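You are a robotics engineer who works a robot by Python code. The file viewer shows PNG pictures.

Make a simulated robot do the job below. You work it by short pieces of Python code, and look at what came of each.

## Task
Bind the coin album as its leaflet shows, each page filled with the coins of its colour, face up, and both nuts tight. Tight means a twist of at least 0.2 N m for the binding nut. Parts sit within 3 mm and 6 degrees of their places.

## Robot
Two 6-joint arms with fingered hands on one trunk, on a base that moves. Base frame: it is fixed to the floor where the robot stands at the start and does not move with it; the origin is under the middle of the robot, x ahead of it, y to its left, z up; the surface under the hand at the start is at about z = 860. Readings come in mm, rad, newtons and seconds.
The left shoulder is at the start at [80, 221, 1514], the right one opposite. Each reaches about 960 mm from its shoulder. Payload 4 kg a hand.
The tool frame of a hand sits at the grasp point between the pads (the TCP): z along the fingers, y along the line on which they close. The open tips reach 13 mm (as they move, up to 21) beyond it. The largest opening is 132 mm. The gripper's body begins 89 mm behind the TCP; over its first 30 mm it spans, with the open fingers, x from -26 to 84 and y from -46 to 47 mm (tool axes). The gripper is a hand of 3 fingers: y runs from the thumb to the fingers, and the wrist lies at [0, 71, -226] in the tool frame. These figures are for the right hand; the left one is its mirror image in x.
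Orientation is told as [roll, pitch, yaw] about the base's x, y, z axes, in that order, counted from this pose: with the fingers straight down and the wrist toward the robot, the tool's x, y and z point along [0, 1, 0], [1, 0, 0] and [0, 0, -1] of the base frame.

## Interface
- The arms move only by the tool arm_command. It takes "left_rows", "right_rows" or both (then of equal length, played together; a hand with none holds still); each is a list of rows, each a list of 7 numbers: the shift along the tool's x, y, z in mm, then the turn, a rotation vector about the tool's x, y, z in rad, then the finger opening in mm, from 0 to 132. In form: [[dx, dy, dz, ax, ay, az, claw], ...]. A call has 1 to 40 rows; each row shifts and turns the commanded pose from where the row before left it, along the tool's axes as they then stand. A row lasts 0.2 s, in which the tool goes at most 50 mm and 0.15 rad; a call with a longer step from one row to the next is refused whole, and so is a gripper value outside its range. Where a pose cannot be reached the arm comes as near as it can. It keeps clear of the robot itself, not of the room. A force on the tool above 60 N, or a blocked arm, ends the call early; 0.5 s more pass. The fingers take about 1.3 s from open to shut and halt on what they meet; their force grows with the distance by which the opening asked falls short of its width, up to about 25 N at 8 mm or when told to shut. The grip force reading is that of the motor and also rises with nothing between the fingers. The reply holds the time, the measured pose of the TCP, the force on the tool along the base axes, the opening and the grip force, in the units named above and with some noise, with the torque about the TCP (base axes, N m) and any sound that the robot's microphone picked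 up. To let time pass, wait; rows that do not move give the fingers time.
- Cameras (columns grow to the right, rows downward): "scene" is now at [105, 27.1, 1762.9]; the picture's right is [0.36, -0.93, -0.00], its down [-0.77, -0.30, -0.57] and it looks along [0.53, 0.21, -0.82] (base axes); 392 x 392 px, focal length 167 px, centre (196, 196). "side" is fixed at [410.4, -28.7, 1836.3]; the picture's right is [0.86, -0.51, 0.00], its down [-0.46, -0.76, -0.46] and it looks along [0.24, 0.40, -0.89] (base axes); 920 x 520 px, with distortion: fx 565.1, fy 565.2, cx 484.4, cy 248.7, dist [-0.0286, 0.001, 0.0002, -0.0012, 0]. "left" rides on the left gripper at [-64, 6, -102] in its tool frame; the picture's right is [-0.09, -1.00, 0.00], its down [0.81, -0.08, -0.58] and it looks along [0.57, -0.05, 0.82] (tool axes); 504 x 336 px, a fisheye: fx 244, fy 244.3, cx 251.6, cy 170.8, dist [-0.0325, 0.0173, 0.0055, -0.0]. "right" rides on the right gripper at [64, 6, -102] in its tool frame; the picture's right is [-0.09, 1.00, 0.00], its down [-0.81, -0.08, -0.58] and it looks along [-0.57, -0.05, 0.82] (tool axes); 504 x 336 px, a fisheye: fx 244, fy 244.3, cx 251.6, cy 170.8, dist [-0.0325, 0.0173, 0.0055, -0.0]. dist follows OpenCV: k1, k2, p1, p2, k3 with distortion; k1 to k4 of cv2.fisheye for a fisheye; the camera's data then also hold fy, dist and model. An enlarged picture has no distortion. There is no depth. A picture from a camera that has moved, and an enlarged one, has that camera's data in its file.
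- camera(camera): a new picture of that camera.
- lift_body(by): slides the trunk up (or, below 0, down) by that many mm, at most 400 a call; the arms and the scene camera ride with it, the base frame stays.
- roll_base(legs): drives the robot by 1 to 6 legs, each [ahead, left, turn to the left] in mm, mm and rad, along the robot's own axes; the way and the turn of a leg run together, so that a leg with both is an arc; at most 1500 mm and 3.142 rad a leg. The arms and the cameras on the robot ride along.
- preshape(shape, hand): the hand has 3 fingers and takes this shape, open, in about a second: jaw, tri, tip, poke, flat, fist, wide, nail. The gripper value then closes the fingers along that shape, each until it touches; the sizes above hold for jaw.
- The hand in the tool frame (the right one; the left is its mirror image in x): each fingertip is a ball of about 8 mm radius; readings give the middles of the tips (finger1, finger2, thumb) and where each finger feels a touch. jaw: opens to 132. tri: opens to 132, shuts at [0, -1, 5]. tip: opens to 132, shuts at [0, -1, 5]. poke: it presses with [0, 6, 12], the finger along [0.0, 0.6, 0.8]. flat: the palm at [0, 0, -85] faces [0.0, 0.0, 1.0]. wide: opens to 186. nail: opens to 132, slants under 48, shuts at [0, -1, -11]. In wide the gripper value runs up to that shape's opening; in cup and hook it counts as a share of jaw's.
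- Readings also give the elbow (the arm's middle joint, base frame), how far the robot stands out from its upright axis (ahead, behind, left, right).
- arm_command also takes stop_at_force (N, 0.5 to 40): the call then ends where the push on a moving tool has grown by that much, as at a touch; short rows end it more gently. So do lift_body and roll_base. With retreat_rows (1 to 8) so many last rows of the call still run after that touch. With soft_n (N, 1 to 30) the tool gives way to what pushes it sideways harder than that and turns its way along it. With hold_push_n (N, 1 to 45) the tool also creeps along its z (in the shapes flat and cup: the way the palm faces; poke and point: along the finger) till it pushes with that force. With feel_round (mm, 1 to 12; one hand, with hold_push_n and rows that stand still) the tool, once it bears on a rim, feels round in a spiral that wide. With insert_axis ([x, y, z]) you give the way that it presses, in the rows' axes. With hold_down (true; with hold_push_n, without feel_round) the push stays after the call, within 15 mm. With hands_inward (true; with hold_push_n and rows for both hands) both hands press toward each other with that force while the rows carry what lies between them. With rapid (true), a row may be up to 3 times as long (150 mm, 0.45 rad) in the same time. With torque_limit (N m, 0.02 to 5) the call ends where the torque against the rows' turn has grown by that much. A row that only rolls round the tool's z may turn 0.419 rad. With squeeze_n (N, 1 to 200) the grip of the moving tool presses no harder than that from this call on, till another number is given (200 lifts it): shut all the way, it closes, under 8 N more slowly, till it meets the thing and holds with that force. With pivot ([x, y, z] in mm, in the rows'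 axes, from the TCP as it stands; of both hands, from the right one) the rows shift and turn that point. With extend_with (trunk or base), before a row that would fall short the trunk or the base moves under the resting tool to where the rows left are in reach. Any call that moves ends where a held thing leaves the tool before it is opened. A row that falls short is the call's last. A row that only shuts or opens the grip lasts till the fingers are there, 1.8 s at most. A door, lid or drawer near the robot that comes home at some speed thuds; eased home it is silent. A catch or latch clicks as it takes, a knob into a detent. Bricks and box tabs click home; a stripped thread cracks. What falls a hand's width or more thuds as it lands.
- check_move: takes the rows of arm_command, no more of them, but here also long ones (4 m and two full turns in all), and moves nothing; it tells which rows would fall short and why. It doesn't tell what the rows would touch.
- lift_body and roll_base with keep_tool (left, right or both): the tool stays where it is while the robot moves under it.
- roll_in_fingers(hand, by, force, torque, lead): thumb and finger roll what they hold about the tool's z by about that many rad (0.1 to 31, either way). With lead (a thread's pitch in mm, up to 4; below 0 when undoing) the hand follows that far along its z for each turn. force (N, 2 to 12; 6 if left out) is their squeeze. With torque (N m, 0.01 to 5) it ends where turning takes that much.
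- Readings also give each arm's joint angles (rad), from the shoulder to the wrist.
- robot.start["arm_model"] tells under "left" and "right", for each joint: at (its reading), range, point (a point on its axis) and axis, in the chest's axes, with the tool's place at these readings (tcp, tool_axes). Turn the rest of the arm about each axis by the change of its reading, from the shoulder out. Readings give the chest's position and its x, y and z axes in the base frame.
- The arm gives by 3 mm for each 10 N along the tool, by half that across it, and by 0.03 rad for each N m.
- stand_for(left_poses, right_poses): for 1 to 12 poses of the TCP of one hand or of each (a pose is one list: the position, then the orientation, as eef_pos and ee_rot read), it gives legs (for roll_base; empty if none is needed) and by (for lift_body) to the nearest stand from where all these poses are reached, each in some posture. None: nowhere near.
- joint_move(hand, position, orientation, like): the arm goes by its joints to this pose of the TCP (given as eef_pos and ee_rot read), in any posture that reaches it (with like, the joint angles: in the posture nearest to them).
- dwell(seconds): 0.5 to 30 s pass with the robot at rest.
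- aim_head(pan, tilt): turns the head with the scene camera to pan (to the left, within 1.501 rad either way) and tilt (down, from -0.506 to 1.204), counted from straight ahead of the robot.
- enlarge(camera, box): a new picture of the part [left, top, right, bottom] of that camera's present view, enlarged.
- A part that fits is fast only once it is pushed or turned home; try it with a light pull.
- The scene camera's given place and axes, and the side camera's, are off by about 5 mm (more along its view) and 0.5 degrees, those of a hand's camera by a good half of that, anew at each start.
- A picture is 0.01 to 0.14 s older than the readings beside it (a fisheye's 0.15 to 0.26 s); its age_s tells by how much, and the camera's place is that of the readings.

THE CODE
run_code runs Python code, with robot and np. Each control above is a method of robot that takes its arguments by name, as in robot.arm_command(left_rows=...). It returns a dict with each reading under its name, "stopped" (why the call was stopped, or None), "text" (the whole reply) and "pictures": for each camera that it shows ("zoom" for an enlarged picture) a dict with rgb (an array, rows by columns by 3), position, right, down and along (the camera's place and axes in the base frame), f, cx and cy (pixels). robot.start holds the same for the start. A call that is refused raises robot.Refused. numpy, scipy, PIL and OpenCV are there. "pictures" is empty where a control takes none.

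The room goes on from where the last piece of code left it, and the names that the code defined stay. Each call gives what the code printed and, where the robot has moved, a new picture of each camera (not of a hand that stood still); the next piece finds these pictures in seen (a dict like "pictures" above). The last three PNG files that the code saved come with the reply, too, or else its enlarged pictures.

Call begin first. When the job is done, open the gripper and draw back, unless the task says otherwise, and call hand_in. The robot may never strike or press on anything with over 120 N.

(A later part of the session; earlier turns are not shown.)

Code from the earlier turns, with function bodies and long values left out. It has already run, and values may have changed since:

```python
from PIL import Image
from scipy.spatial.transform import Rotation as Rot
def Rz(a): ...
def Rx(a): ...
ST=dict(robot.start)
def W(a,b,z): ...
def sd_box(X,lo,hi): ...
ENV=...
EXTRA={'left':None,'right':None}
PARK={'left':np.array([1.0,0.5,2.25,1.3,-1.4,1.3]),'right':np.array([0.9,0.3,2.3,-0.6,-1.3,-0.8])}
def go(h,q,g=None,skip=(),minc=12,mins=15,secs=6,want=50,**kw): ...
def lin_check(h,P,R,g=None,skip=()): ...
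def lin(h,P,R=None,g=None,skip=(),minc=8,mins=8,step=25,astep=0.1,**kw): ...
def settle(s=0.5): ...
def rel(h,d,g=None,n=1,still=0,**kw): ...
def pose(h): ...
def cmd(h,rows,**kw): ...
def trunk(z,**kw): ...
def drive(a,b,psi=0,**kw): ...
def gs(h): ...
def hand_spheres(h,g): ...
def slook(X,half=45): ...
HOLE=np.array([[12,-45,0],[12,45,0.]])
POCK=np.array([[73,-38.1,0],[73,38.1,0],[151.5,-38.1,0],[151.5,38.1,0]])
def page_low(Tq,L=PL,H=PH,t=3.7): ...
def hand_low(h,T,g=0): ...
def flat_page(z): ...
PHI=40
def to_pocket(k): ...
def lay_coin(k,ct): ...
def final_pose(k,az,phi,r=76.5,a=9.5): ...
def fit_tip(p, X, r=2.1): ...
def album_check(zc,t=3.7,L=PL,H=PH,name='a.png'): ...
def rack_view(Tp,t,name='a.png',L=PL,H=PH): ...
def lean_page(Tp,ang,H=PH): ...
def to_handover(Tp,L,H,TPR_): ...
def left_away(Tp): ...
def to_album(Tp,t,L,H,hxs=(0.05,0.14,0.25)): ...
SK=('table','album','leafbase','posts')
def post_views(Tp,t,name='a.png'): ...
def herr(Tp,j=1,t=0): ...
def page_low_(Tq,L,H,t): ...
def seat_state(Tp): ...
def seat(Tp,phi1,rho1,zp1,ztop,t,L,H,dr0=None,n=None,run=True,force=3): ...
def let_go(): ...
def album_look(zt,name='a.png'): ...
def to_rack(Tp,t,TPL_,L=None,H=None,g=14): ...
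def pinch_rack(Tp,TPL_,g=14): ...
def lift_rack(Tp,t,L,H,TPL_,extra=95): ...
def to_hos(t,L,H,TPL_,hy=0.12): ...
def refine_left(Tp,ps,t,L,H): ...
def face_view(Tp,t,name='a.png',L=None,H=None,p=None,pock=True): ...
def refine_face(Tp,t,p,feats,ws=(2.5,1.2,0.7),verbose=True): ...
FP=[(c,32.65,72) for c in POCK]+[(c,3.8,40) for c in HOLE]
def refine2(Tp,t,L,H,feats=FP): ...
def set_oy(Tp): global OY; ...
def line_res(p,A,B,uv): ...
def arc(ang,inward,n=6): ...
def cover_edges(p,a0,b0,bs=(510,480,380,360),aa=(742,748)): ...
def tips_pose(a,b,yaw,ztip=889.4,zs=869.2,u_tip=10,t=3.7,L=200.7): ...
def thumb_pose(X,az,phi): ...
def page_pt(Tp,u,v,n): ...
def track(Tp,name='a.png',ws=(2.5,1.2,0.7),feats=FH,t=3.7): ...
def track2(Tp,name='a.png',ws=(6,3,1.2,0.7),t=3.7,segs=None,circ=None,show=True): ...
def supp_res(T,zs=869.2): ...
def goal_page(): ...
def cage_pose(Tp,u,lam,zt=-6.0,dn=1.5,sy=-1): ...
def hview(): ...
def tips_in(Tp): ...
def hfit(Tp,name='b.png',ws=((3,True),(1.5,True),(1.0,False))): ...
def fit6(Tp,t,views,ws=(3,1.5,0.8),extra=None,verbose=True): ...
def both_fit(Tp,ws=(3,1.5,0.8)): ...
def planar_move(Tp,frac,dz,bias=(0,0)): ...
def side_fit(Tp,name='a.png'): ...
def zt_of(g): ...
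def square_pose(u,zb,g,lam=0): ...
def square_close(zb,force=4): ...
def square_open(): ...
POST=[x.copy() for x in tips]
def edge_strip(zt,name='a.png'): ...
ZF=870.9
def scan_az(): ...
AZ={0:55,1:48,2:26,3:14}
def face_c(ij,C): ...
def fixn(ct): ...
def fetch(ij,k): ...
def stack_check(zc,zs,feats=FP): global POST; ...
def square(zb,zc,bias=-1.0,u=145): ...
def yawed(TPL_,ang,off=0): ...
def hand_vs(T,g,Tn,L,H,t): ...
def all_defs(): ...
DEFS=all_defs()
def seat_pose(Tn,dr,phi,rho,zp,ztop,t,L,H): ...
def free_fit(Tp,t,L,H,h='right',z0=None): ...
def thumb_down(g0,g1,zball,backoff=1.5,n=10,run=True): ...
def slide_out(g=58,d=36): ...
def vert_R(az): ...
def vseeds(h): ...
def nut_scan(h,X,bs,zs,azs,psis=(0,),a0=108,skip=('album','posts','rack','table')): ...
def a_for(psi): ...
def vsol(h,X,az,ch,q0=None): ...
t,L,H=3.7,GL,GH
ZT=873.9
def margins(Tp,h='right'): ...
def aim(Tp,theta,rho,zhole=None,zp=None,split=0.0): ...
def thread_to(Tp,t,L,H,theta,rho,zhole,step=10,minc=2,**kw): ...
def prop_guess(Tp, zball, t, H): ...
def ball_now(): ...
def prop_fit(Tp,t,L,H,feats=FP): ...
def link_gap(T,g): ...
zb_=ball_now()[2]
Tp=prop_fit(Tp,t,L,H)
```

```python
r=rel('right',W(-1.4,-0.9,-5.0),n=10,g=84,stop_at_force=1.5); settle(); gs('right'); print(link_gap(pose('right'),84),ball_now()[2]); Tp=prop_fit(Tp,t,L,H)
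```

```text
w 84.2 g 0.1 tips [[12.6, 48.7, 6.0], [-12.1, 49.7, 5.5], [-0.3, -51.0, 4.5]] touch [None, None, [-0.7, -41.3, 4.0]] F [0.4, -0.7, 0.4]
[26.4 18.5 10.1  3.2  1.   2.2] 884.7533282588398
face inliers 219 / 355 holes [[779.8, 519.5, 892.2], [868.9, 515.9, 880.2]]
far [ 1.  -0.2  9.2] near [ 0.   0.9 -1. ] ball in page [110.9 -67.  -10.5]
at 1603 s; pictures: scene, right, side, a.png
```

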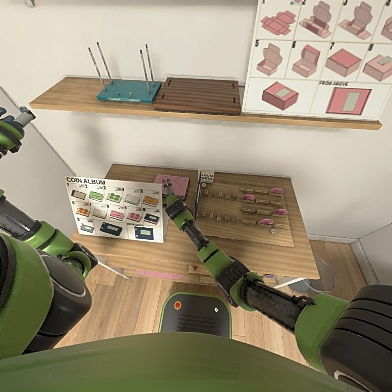

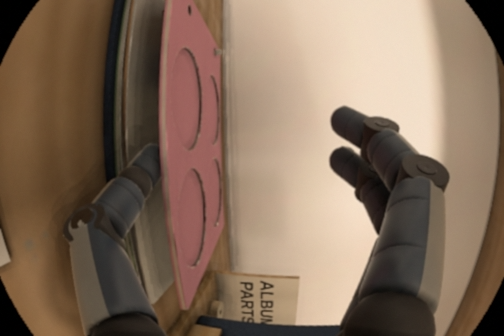

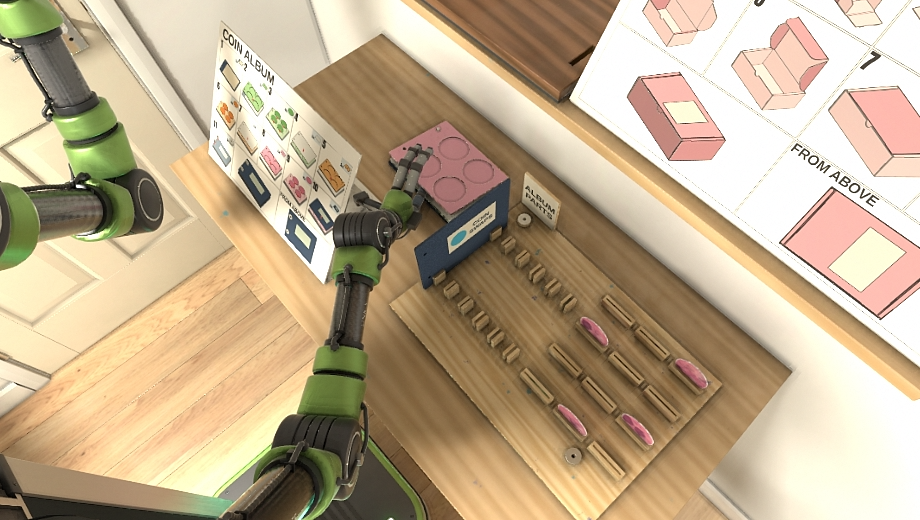

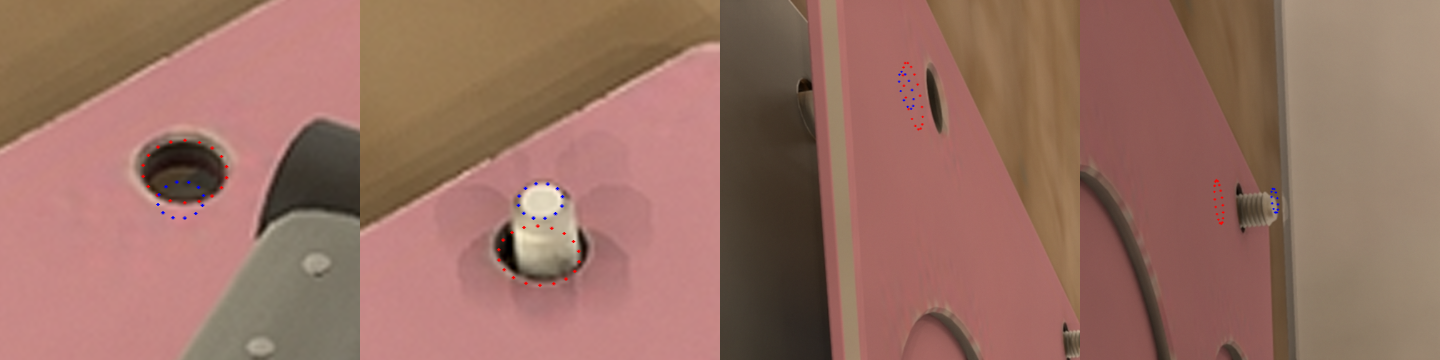

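```python
F_=flat_page(ZT); dirv=lambda u,v: F_[1]@np.array([u,v,0])/np.hypot(u,v)
P,R=pose('right'); print(lin_check('right',P+dirv(0.64,-0.77)*13+dirv(0.469,-0.883)*20,R,84,skip=SK))
r=rel('right',dirv(0.64,-0.77)*12.5,n=14,g=84,stop_at_force=2); settle(); gs('right'); Tp=prop_fit(Tp,t,L,H)
```

```text
((22.5, 'leaflet'), 248.3, 1.03)
w 85.3 g 0.1 tips [[12.6, 48.7, 6.0], [-12.1, 49.7, 5.5], [-0.3, -51.0, 4.5]] touch [None, None, [-1.4, -42.7, 4.1]] F [0.0, 0.5, -0.3]
face inliers 168 / 356 holes [[779.1, 517.1, 892.8], [868.2, 514.1, 880.4]]
far [1.7 1.6 9. ] near [ 0.8  3.3 -1.5] ball in page [116.1 -76.6 -11.9]
at 1607 s; pictures: scene, right, side, a.png
```

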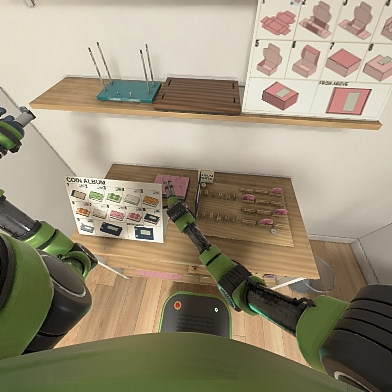

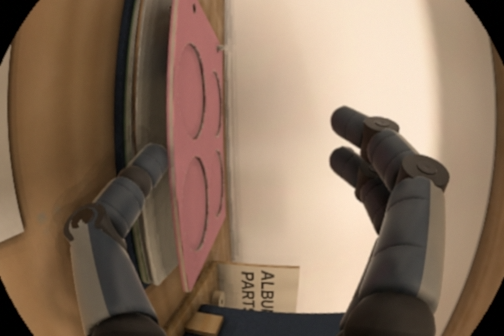

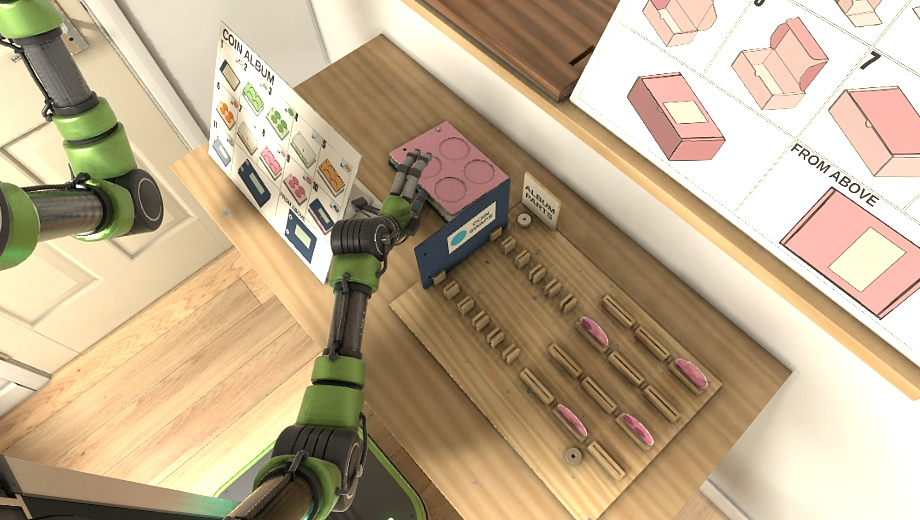

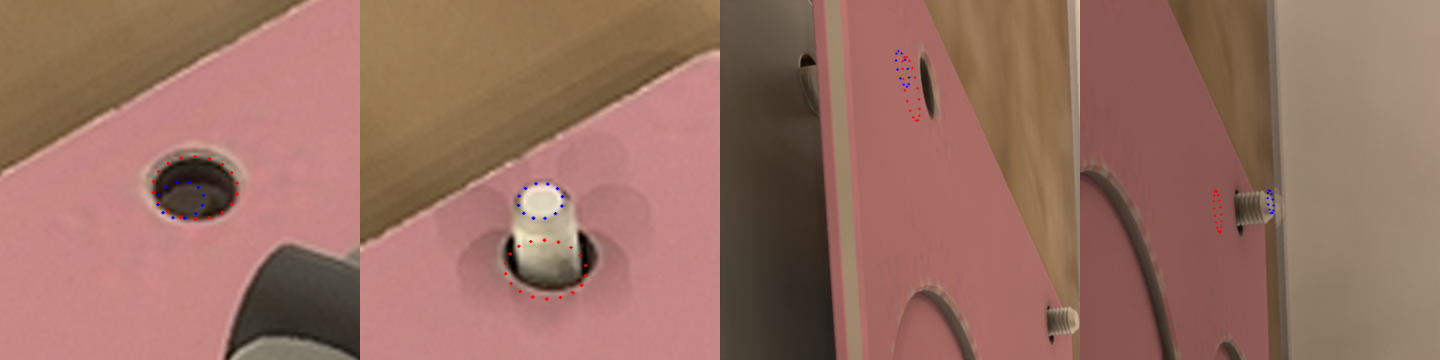

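```python
def prop_guess(Tp,zball,t,H):
    c=(ball_now()-Tp[0])@Tp[1]; d=H/2-max(c[1],-H/2); ex=max(0,-H/2-c[1]); hh=np.sqrt(max(64-ex**2,0))
    psi=np.arcsin((zball+hh-ZT)/d); F_=flat_page(0); yaw=Rot.from_matrix(F_[1].T@Tp[1]).as_euler('ZXY')[0]
    R_=F_[1]@Rz(yaw)@Rx(-psi); o_=POST[1]-R_@HOLE[1]; o_[2]=ZT-(R_@[0,H/2,-t/2])[2]; return (o_,R_)
r=rel('right',W(-1.0,0.8,0),n=4,g=84,stop_at_force=2); r=rel('right',W(0,0,-2.0),n=5,g=84,stop_at_force=1.5); settle(); gs('right'); print(link_gap(pose('right'),84),ball_now()[2]); Tp=prop_fit(Tp,t,L,H)
```

```text
STOPPED stopped in row 5 (right hand): the force on the tool changed by as much as was asked; the commanded pose now lies on the row's line, as far along as the tool got
w 83.0 g 0.0 tips [[12.6, 48.7, 6.0], [-12.1, 49.7, 5.5], [-0.3, -51.0, 4.5]] touch [None, None, [0.4, -57.2, 4.8]] F [0.8, -0.1, 1.5]
[35.5 27.3 18.3  9.7  2.4  0.9] 883.3920449533655
face inliers 263 / 359 holes [[779.9, 518.9, 889.7], [869.3, 514.8, 879.5]]
far [0.6 0.9 9.9] near [-0.1  1.5  1.5] ball in page [117.7 -76.7 -10.1]
at 1610 s; pictures: scene, side, a.png
```

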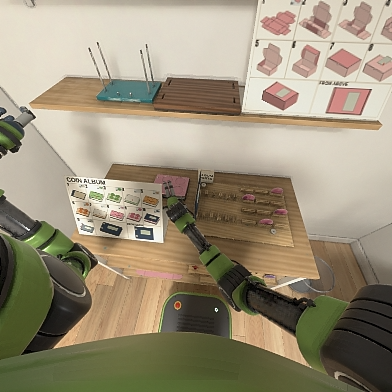

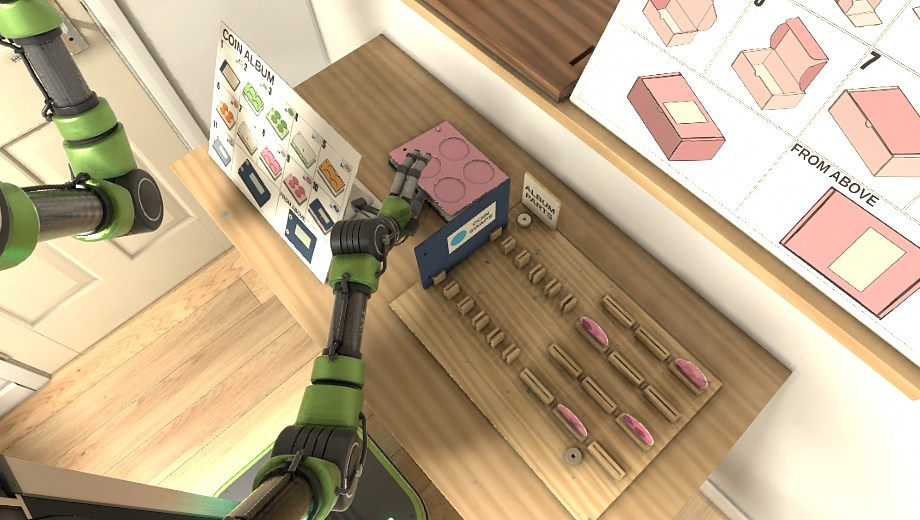

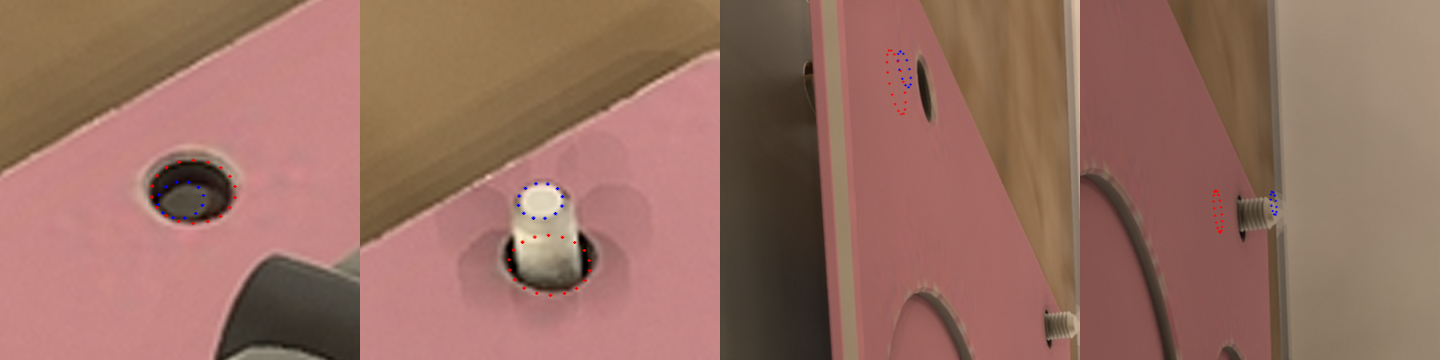

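```python
rel('right',W(0,0,0.7),n=2,g=84); r=rel('right',dirv(0.35,-0.94)*6,n=12,g=84,stop_at_force=2); settle(); gs('right'); post_views(Tp,t,'b.png')
r=rel('right',dirv(0.469,-0.883)*14,n=12,g=84,stop_at_force=2); settle(); gs('right'); post_views(flat_page(ZT+1.85),t)
```

```text
w 84.0 g 0.1 tips [[12.6, 48.7, 6.0], [-12.1, 49.7, 5.5], [-0.1, -52.4, 3.8]] touch [None, None, [-5.8, -57.0, 12.6]] F [0.8, -0.5, -1.1]
w 83.4 g 0.1 tips [[12.6, 48.7, 6.0], [-12.1, 49.7, 5.5], [0.1, -51.0, 4.3]] touch None F [0.1, 0.1, -0.2]
at 1618 s; pictures: scene, right, side, b.png, a.png
```

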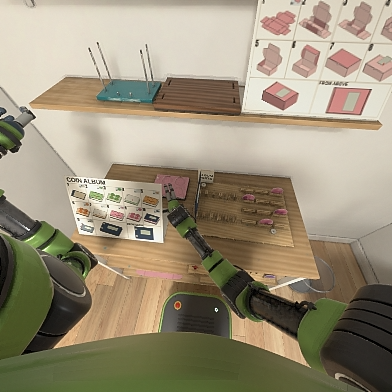

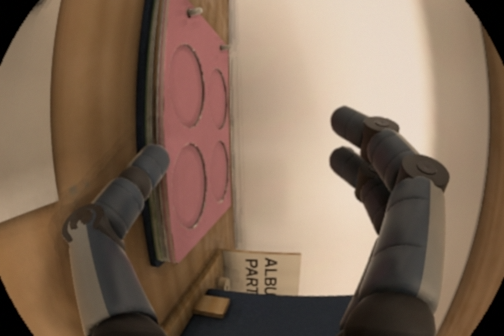

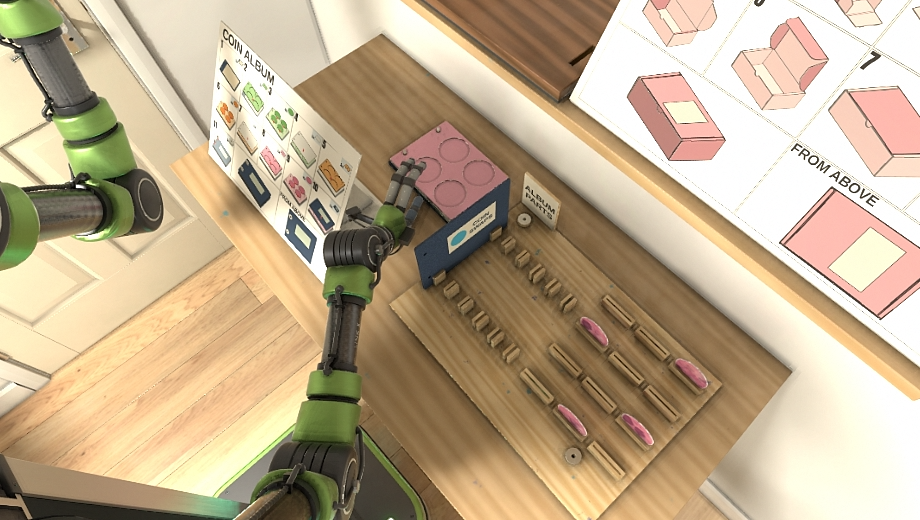

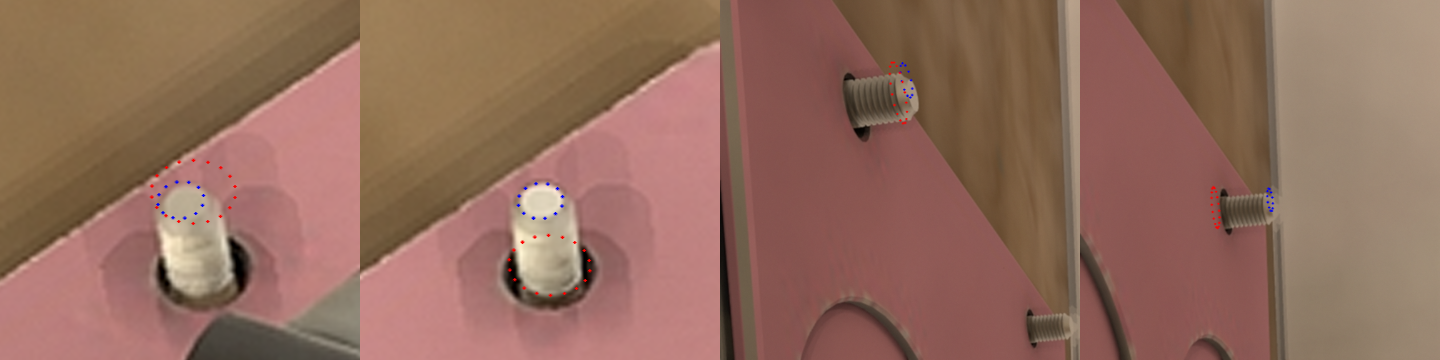

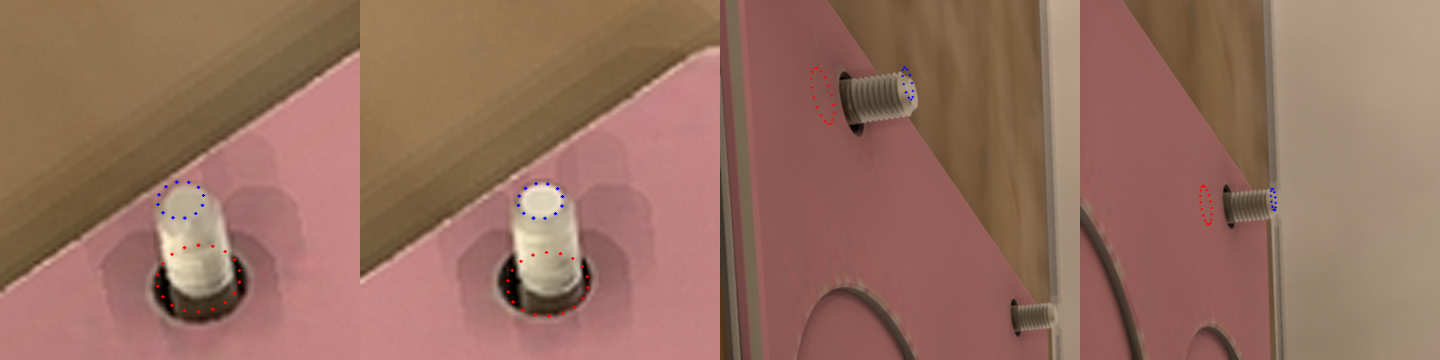

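```python
P,R=pose('right'); print(lin('right',P+W(25,-8,90),R,40,skip=SK)); print(go('right',PARK['right'],30))
Tp=stack_check(875.75,(866,872,876)); ENV['album']=([732,320,850],[910,540,878]); ENV['rack']=([597,252,860],[812,264,1035]); ENV['blocks']=([600,45,860],[812,275,905])
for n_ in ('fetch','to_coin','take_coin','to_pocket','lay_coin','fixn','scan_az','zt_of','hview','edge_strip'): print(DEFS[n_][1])
```

```text
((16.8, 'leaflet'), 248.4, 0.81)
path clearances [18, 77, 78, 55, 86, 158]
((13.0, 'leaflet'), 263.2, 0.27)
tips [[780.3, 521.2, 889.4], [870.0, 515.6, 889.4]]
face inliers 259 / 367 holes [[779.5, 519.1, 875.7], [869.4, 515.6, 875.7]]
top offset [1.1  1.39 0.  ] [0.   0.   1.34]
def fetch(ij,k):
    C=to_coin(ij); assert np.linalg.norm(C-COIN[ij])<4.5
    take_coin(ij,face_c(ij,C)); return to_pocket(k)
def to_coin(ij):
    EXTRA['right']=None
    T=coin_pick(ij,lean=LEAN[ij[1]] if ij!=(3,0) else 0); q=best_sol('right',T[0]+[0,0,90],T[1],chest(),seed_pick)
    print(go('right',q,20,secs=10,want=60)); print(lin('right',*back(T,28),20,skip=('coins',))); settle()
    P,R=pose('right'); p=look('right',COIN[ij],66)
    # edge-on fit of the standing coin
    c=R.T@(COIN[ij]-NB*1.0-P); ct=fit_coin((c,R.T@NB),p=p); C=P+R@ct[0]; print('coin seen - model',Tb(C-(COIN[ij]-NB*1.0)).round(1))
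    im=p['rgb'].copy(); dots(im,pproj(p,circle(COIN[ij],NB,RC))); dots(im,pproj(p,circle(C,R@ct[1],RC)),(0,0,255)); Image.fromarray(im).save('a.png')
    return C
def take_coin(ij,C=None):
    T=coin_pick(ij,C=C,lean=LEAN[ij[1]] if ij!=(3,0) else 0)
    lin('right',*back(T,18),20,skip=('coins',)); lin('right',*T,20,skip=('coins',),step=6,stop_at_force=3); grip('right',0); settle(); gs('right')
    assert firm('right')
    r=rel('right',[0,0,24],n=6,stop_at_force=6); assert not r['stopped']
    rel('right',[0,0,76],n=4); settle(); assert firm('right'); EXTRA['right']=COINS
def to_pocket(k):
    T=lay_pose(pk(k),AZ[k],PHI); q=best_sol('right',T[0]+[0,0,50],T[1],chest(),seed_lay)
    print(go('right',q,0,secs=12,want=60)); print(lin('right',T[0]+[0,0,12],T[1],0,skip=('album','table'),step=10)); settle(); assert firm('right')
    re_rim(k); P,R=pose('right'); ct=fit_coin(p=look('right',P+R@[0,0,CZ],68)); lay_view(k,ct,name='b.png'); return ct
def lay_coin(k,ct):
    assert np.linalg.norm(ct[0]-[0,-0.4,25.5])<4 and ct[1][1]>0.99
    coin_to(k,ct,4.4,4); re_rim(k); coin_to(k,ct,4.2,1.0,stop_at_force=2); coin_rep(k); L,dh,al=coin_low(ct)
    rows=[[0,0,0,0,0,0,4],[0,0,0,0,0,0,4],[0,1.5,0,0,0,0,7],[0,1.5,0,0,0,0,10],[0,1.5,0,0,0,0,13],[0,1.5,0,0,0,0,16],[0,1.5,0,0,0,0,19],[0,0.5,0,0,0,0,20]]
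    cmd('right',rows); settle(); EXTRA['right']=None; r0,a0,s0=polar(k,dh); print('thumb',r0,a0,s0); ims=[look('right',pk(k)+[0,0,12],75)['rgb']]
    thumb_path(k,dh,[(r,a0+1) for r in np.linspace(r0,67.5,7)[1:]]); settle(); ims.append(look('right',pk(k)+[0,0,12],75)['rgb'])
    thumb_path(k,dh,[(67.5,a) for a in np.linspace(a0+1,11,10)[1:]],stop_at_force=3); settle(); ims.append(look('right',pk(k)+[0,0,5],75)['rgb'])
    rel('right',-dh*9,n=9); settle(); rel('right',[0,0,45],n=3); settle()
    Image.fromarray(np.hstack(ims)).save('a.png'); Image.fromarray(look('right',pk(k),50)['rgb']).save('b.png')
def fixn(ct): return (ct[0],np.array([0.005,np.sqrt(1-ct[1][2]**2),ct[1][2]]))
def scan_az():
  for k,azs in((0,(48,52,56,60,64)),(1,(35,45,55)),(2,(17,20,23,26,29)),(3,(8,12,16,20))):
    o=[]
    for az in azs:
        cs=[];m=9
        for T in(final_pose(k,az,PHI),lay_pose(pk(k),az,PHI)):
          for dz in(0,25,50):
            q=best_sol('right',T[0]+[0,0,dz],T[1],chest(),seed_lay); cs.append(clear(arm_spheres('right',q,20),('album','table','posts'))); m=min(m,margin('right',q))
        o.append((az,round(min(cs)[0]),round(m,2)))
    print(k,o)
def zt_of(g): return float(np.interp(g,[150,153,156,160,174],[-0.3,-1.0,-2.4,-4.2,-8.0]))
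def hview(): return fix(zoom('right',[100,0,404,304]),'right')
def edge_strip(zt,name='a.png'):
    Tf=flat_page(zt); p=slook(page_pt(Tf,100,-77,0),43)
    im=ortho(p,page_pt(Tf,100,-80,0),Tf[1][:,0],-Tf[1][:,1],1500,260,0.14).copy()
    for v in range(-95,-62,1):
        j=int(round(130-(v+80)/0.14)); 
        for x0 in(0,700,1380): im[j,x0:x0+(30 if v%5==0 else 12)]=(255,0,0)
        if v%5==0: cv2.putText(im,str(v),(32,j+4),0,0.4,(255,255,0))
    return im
at 1629 s; pictures: scene, right, side, a.png, b.png
```

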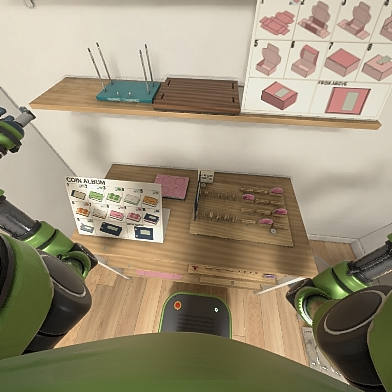

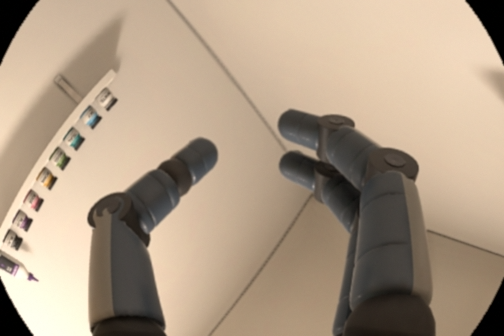

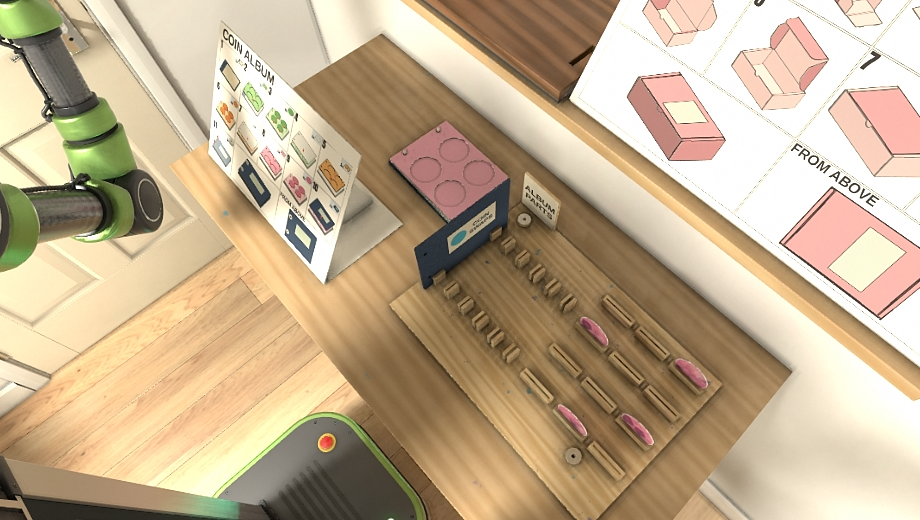

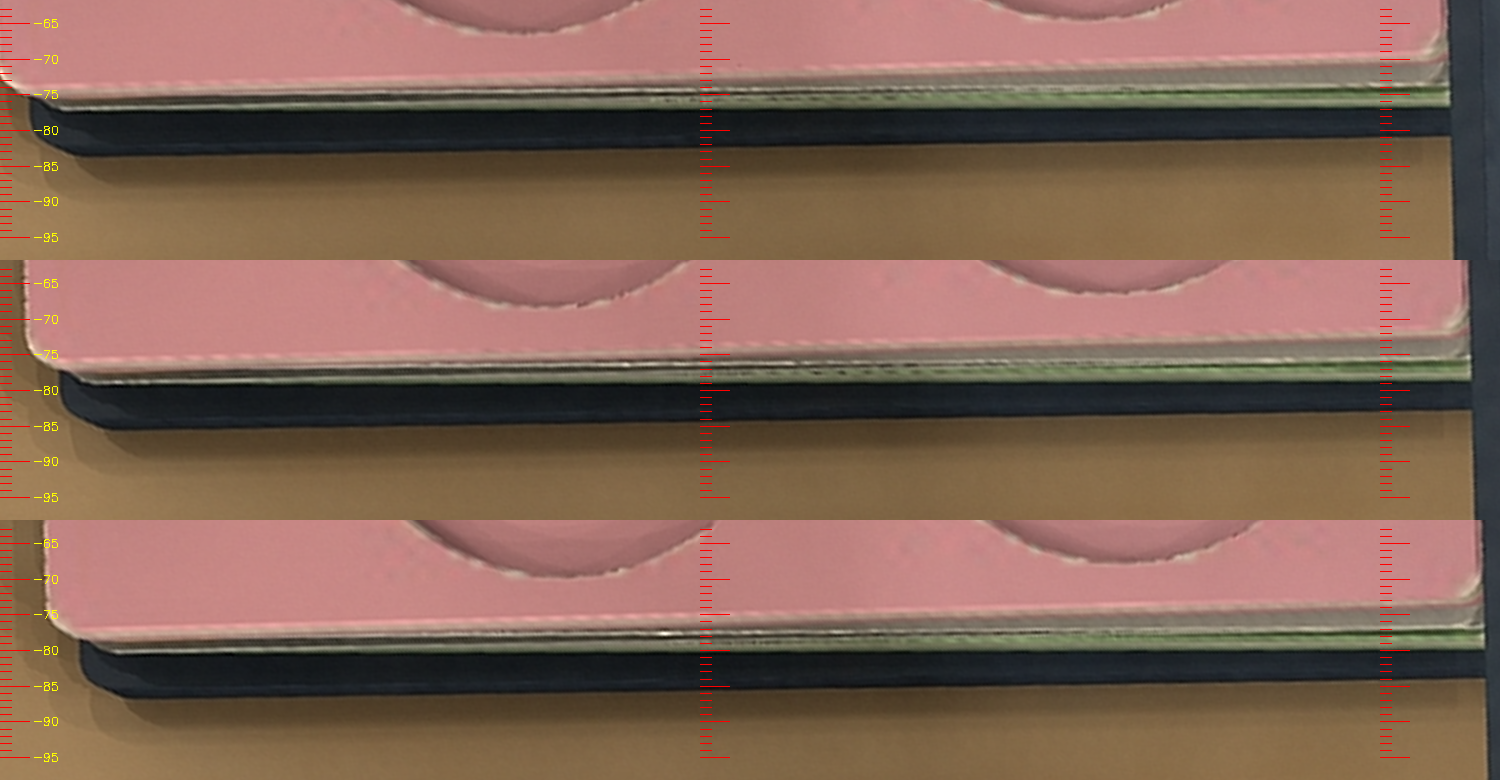

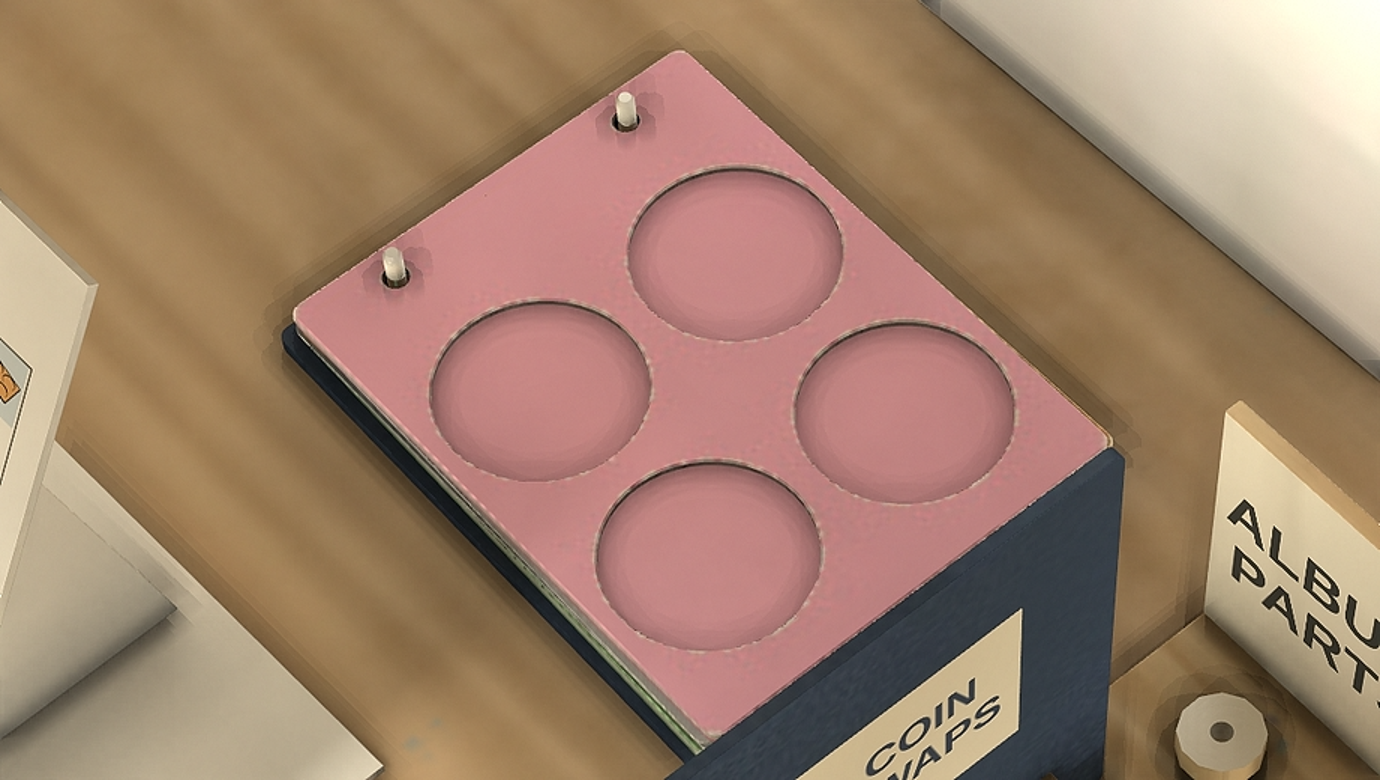

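```python
POST[0]=W(779.9,520.0,889.4)
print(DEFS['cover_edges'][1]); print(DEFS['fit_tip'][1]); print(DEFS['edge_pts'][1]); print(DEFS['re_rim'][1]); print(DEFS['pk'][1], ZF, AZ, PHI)
trunk(1410); drive(108,350,0)
Image.fromarray(np.vstack([edge_strip(z) for z in (862,866,872,876)])).save('a.png')
```

```text
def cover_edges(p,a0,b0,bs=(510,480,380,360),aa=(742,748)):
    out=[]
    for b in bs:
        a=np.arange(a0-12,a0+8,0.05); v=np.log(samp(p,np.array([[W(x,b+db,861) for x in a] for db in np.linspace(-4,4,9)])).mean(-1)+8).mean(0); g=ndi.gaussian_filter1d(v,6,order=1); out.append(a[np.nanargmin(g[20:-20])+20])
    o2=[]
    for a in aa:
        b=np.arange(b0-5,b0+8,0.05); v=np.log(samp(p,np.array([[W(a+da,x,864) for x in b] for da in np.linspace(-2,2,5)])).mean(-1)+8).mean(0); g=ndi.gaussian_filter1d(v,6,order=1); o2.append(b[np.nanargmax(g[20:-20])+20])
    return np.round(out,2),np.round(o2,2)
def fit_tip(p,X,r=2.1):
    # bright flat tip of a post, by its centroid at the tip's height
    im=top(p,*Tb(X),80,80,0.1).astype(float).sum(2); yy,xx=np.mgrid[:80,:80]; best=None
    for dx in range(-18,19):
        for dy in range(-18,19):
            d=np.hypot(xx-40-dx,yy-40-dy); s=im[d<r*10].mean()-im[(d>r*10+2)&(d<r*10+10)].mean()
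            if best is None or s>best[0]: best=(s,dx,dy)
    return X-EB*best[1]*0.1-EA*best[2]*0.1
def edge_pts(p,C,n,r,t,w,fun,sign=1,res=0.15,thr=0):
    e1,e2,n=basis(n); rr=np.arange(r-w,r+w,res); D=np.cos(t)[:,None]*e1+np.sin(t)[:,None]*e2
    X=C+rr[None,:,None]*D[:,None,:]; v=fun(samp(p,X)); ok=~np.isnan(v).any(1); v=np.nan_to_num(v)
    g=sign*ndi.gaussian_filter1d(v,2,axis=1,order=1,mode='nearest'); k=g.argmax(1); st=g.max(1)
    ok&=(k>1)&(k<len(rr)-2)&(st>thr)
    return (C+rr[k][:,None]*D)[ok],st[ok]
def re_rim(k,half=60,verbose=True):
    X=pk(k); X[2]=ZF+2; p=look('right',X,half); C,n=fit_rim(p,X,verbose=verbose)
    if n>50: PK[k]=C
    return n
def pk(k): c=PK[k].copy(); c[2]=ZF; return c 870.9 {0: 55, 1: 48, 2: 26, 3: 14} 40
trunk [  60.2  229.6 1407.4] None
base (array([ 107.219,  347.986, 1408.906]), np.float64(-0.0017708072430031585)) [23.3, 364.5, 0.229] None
at 1632 s; pictures: scene, right, left, side, a.png
```

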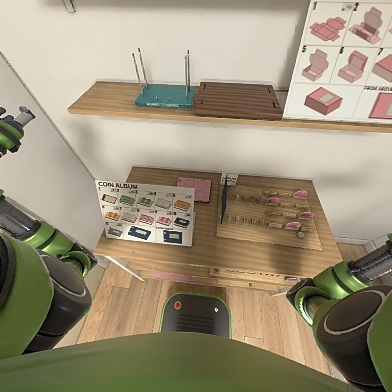

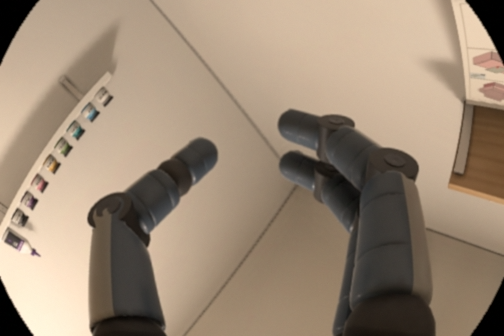

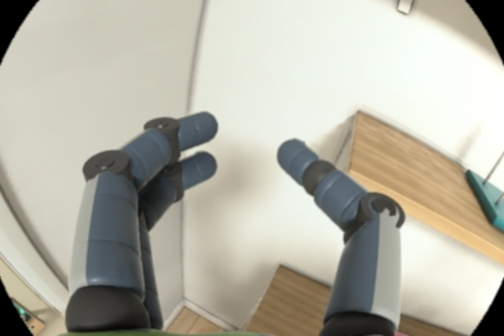

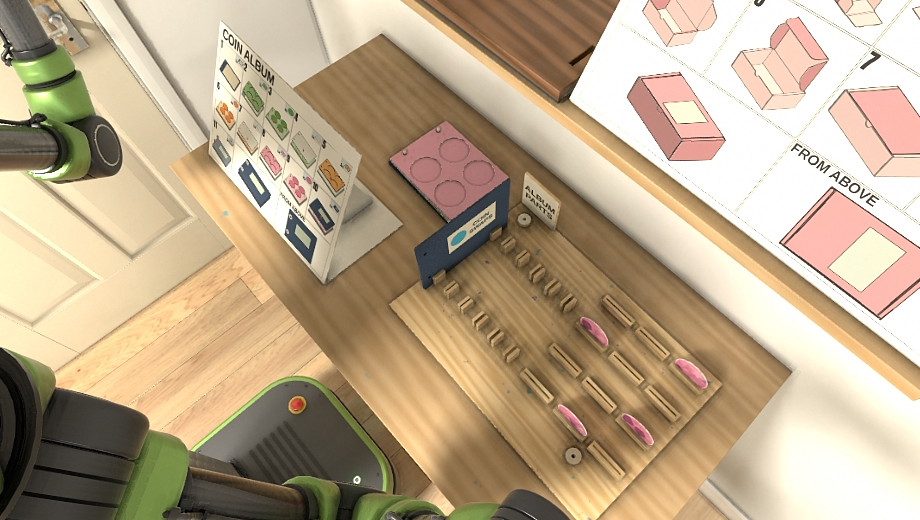

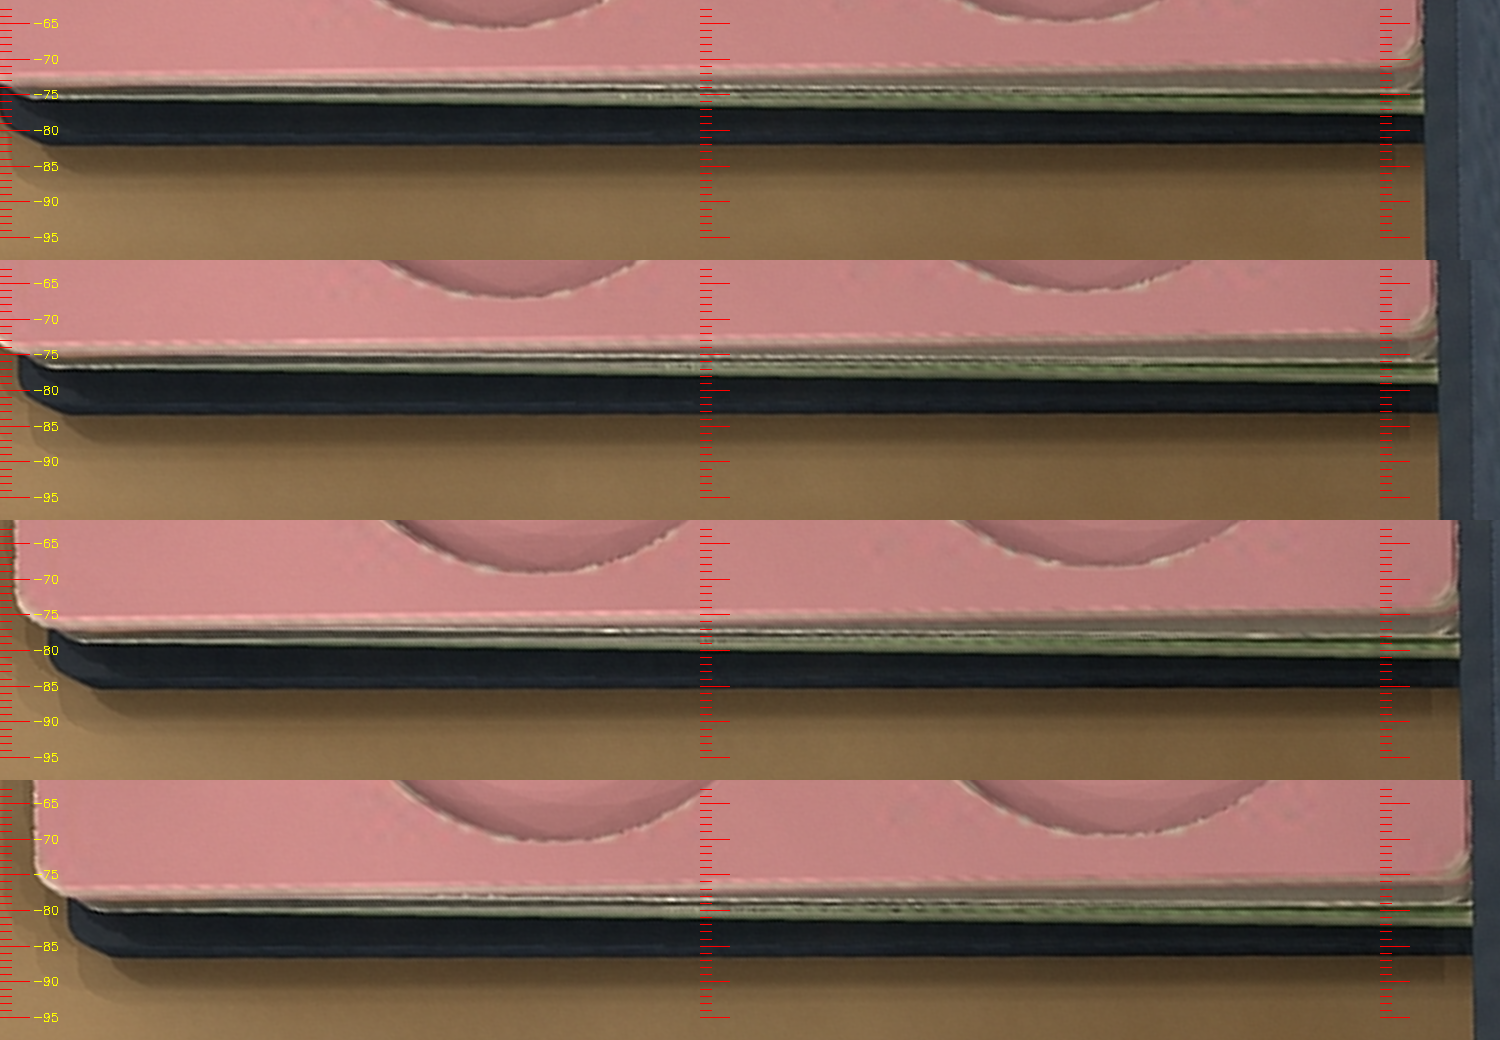

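```python
Tp=refine_face(flat_page(875.85),3.7,slook(W(820,430,870),56),FP); ZF=875.7; PK=[page_pt(Tp,c[0],c[1],0) for c in POCK]; scan_az()
ct=fetch((0,1),1); print(ct)
```

```text
face inliers 246 / 364 holes [[779.4, 519.0, 875.8], [869.3, 515.5, 875.8]]
0 [(48, 13, 0.29), (52, 24, 0.29), (56, 24, 0.29), (60, 24, 0.29), (64, 23, 0.3)]
1 [(35, 28, 0.41), (45, 32, 0.42), (55, 33, 0.44)]
2 [(17, 0, 0.23), (20, 7, 0.23), (23, 14, 0.23), (26, 15, 0.23), (29, 8, 0.23)]
3 [(8, 18, 0.34), (12, 28, 0.34), (16, 28, 0.34), (20, 25, 0.34)]
((71.6, 'coins'), 391.8, 0.25)
((72.3, 'board'), 388.6, 0.27)
coin in hand [-0.7   2.26 53.62] [-0.021  1.     0.022] width 1.6 pinch off plane -2.17
coin seen - model [0.2 0.4 1. ]
w 0.3 g 24.6 tips [[12.2, 8.1, 5.1], [-11.8, 8.0, 4.1], [-0.7, -5.5, 3.9]] touch [[11.6, 3.2, 4.3], [-10.7, 1.9, 5.4], [0.0, 0.7, 4.1]] F [0.4, -0.3, -0.2]
path clearances [40, 55, 50, 55, 48]
((37.6, 'coins'), 341.5, 0.27)
((18.4, 'posts'), 341.7, 0.49)
rim [858.9 453.  877.7] r 32.65 inl 102 / 143
coin in hand [-1.41 -1.79 26.09] [0.007 0.997 0.073] width 1.6 pinch off plane 1.39
(array([-1.414, -1.788, 26.09 ]), array([0.007, 0.997, 0.073]))
at 1658 s; pictures: scene, right, side, a.png, b.png
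```

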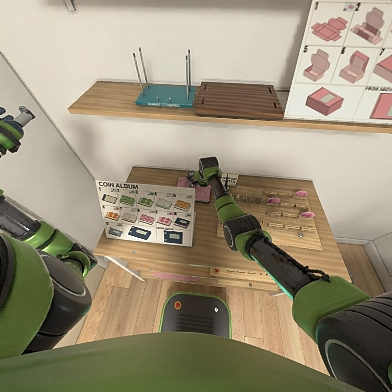

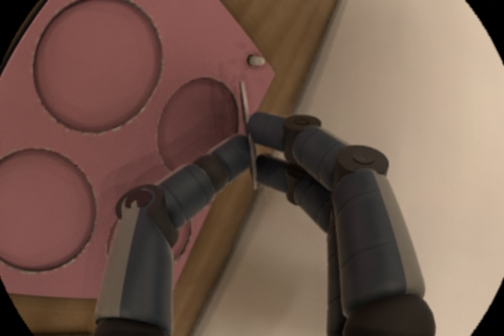

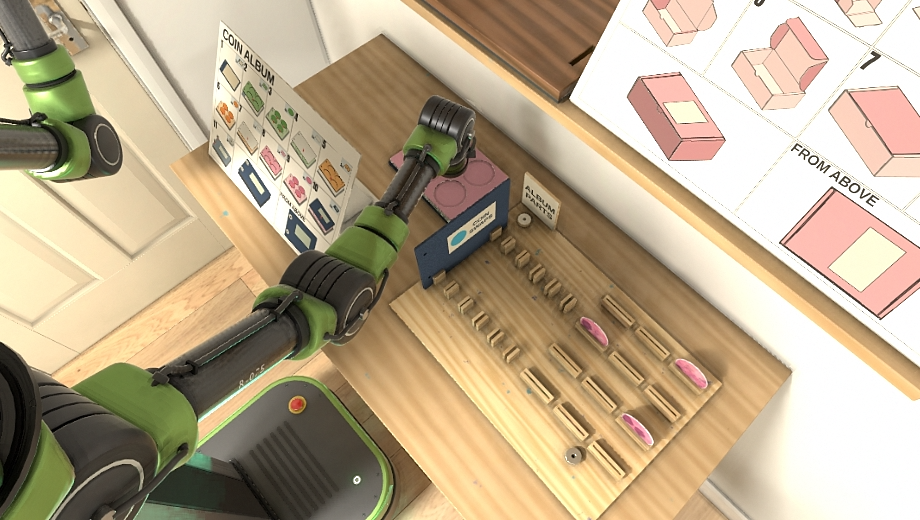

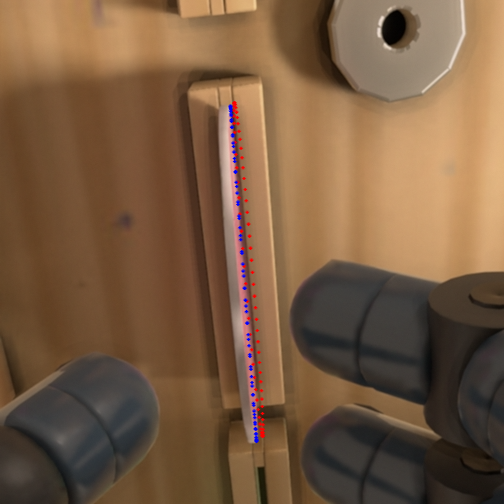

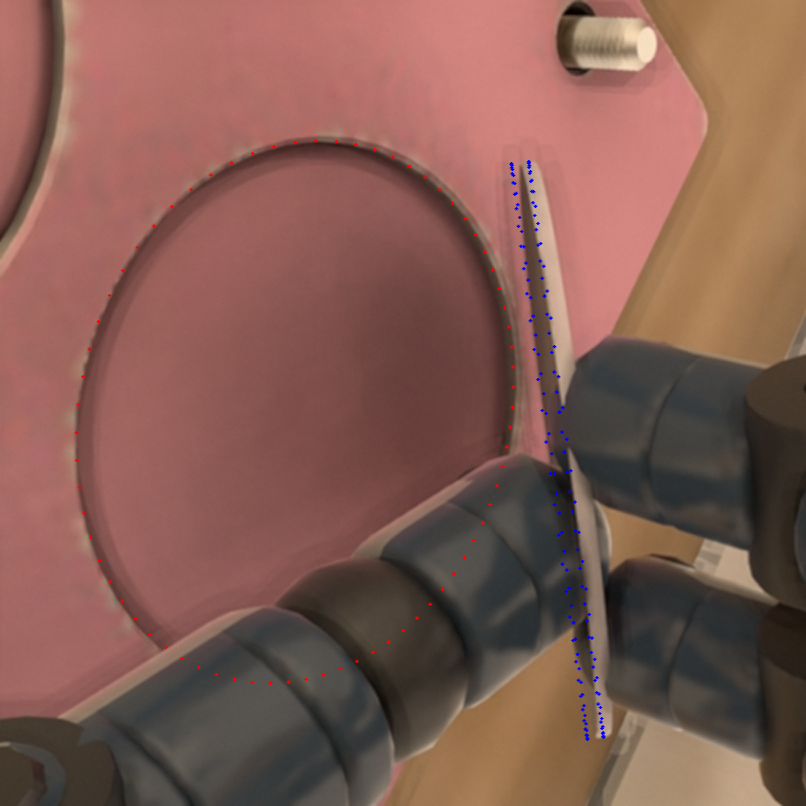

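```python
def fixc(ct,dn=0.01,dy=0.5): return fixn((ct[0]+[0,dy,0],ct[1]+[0,0,dn]))
lay_coin(1,fixc(ct))
```

```text
rim [859.2 452.6 877.7] r 32.65 inl 95 / 127
gap 2.5 side -0.4 dz 1.8 tilt 43.4 ct [-1.4 -0.5 26.7] [0.    0.998 0.06 ] F [0.3, -0.5, -0.2]
thumb 56.29574653971805 32.371317988602456 1.3688302460379234
at 1673 s; pictures: scene, right, side, a.png, b.png
```

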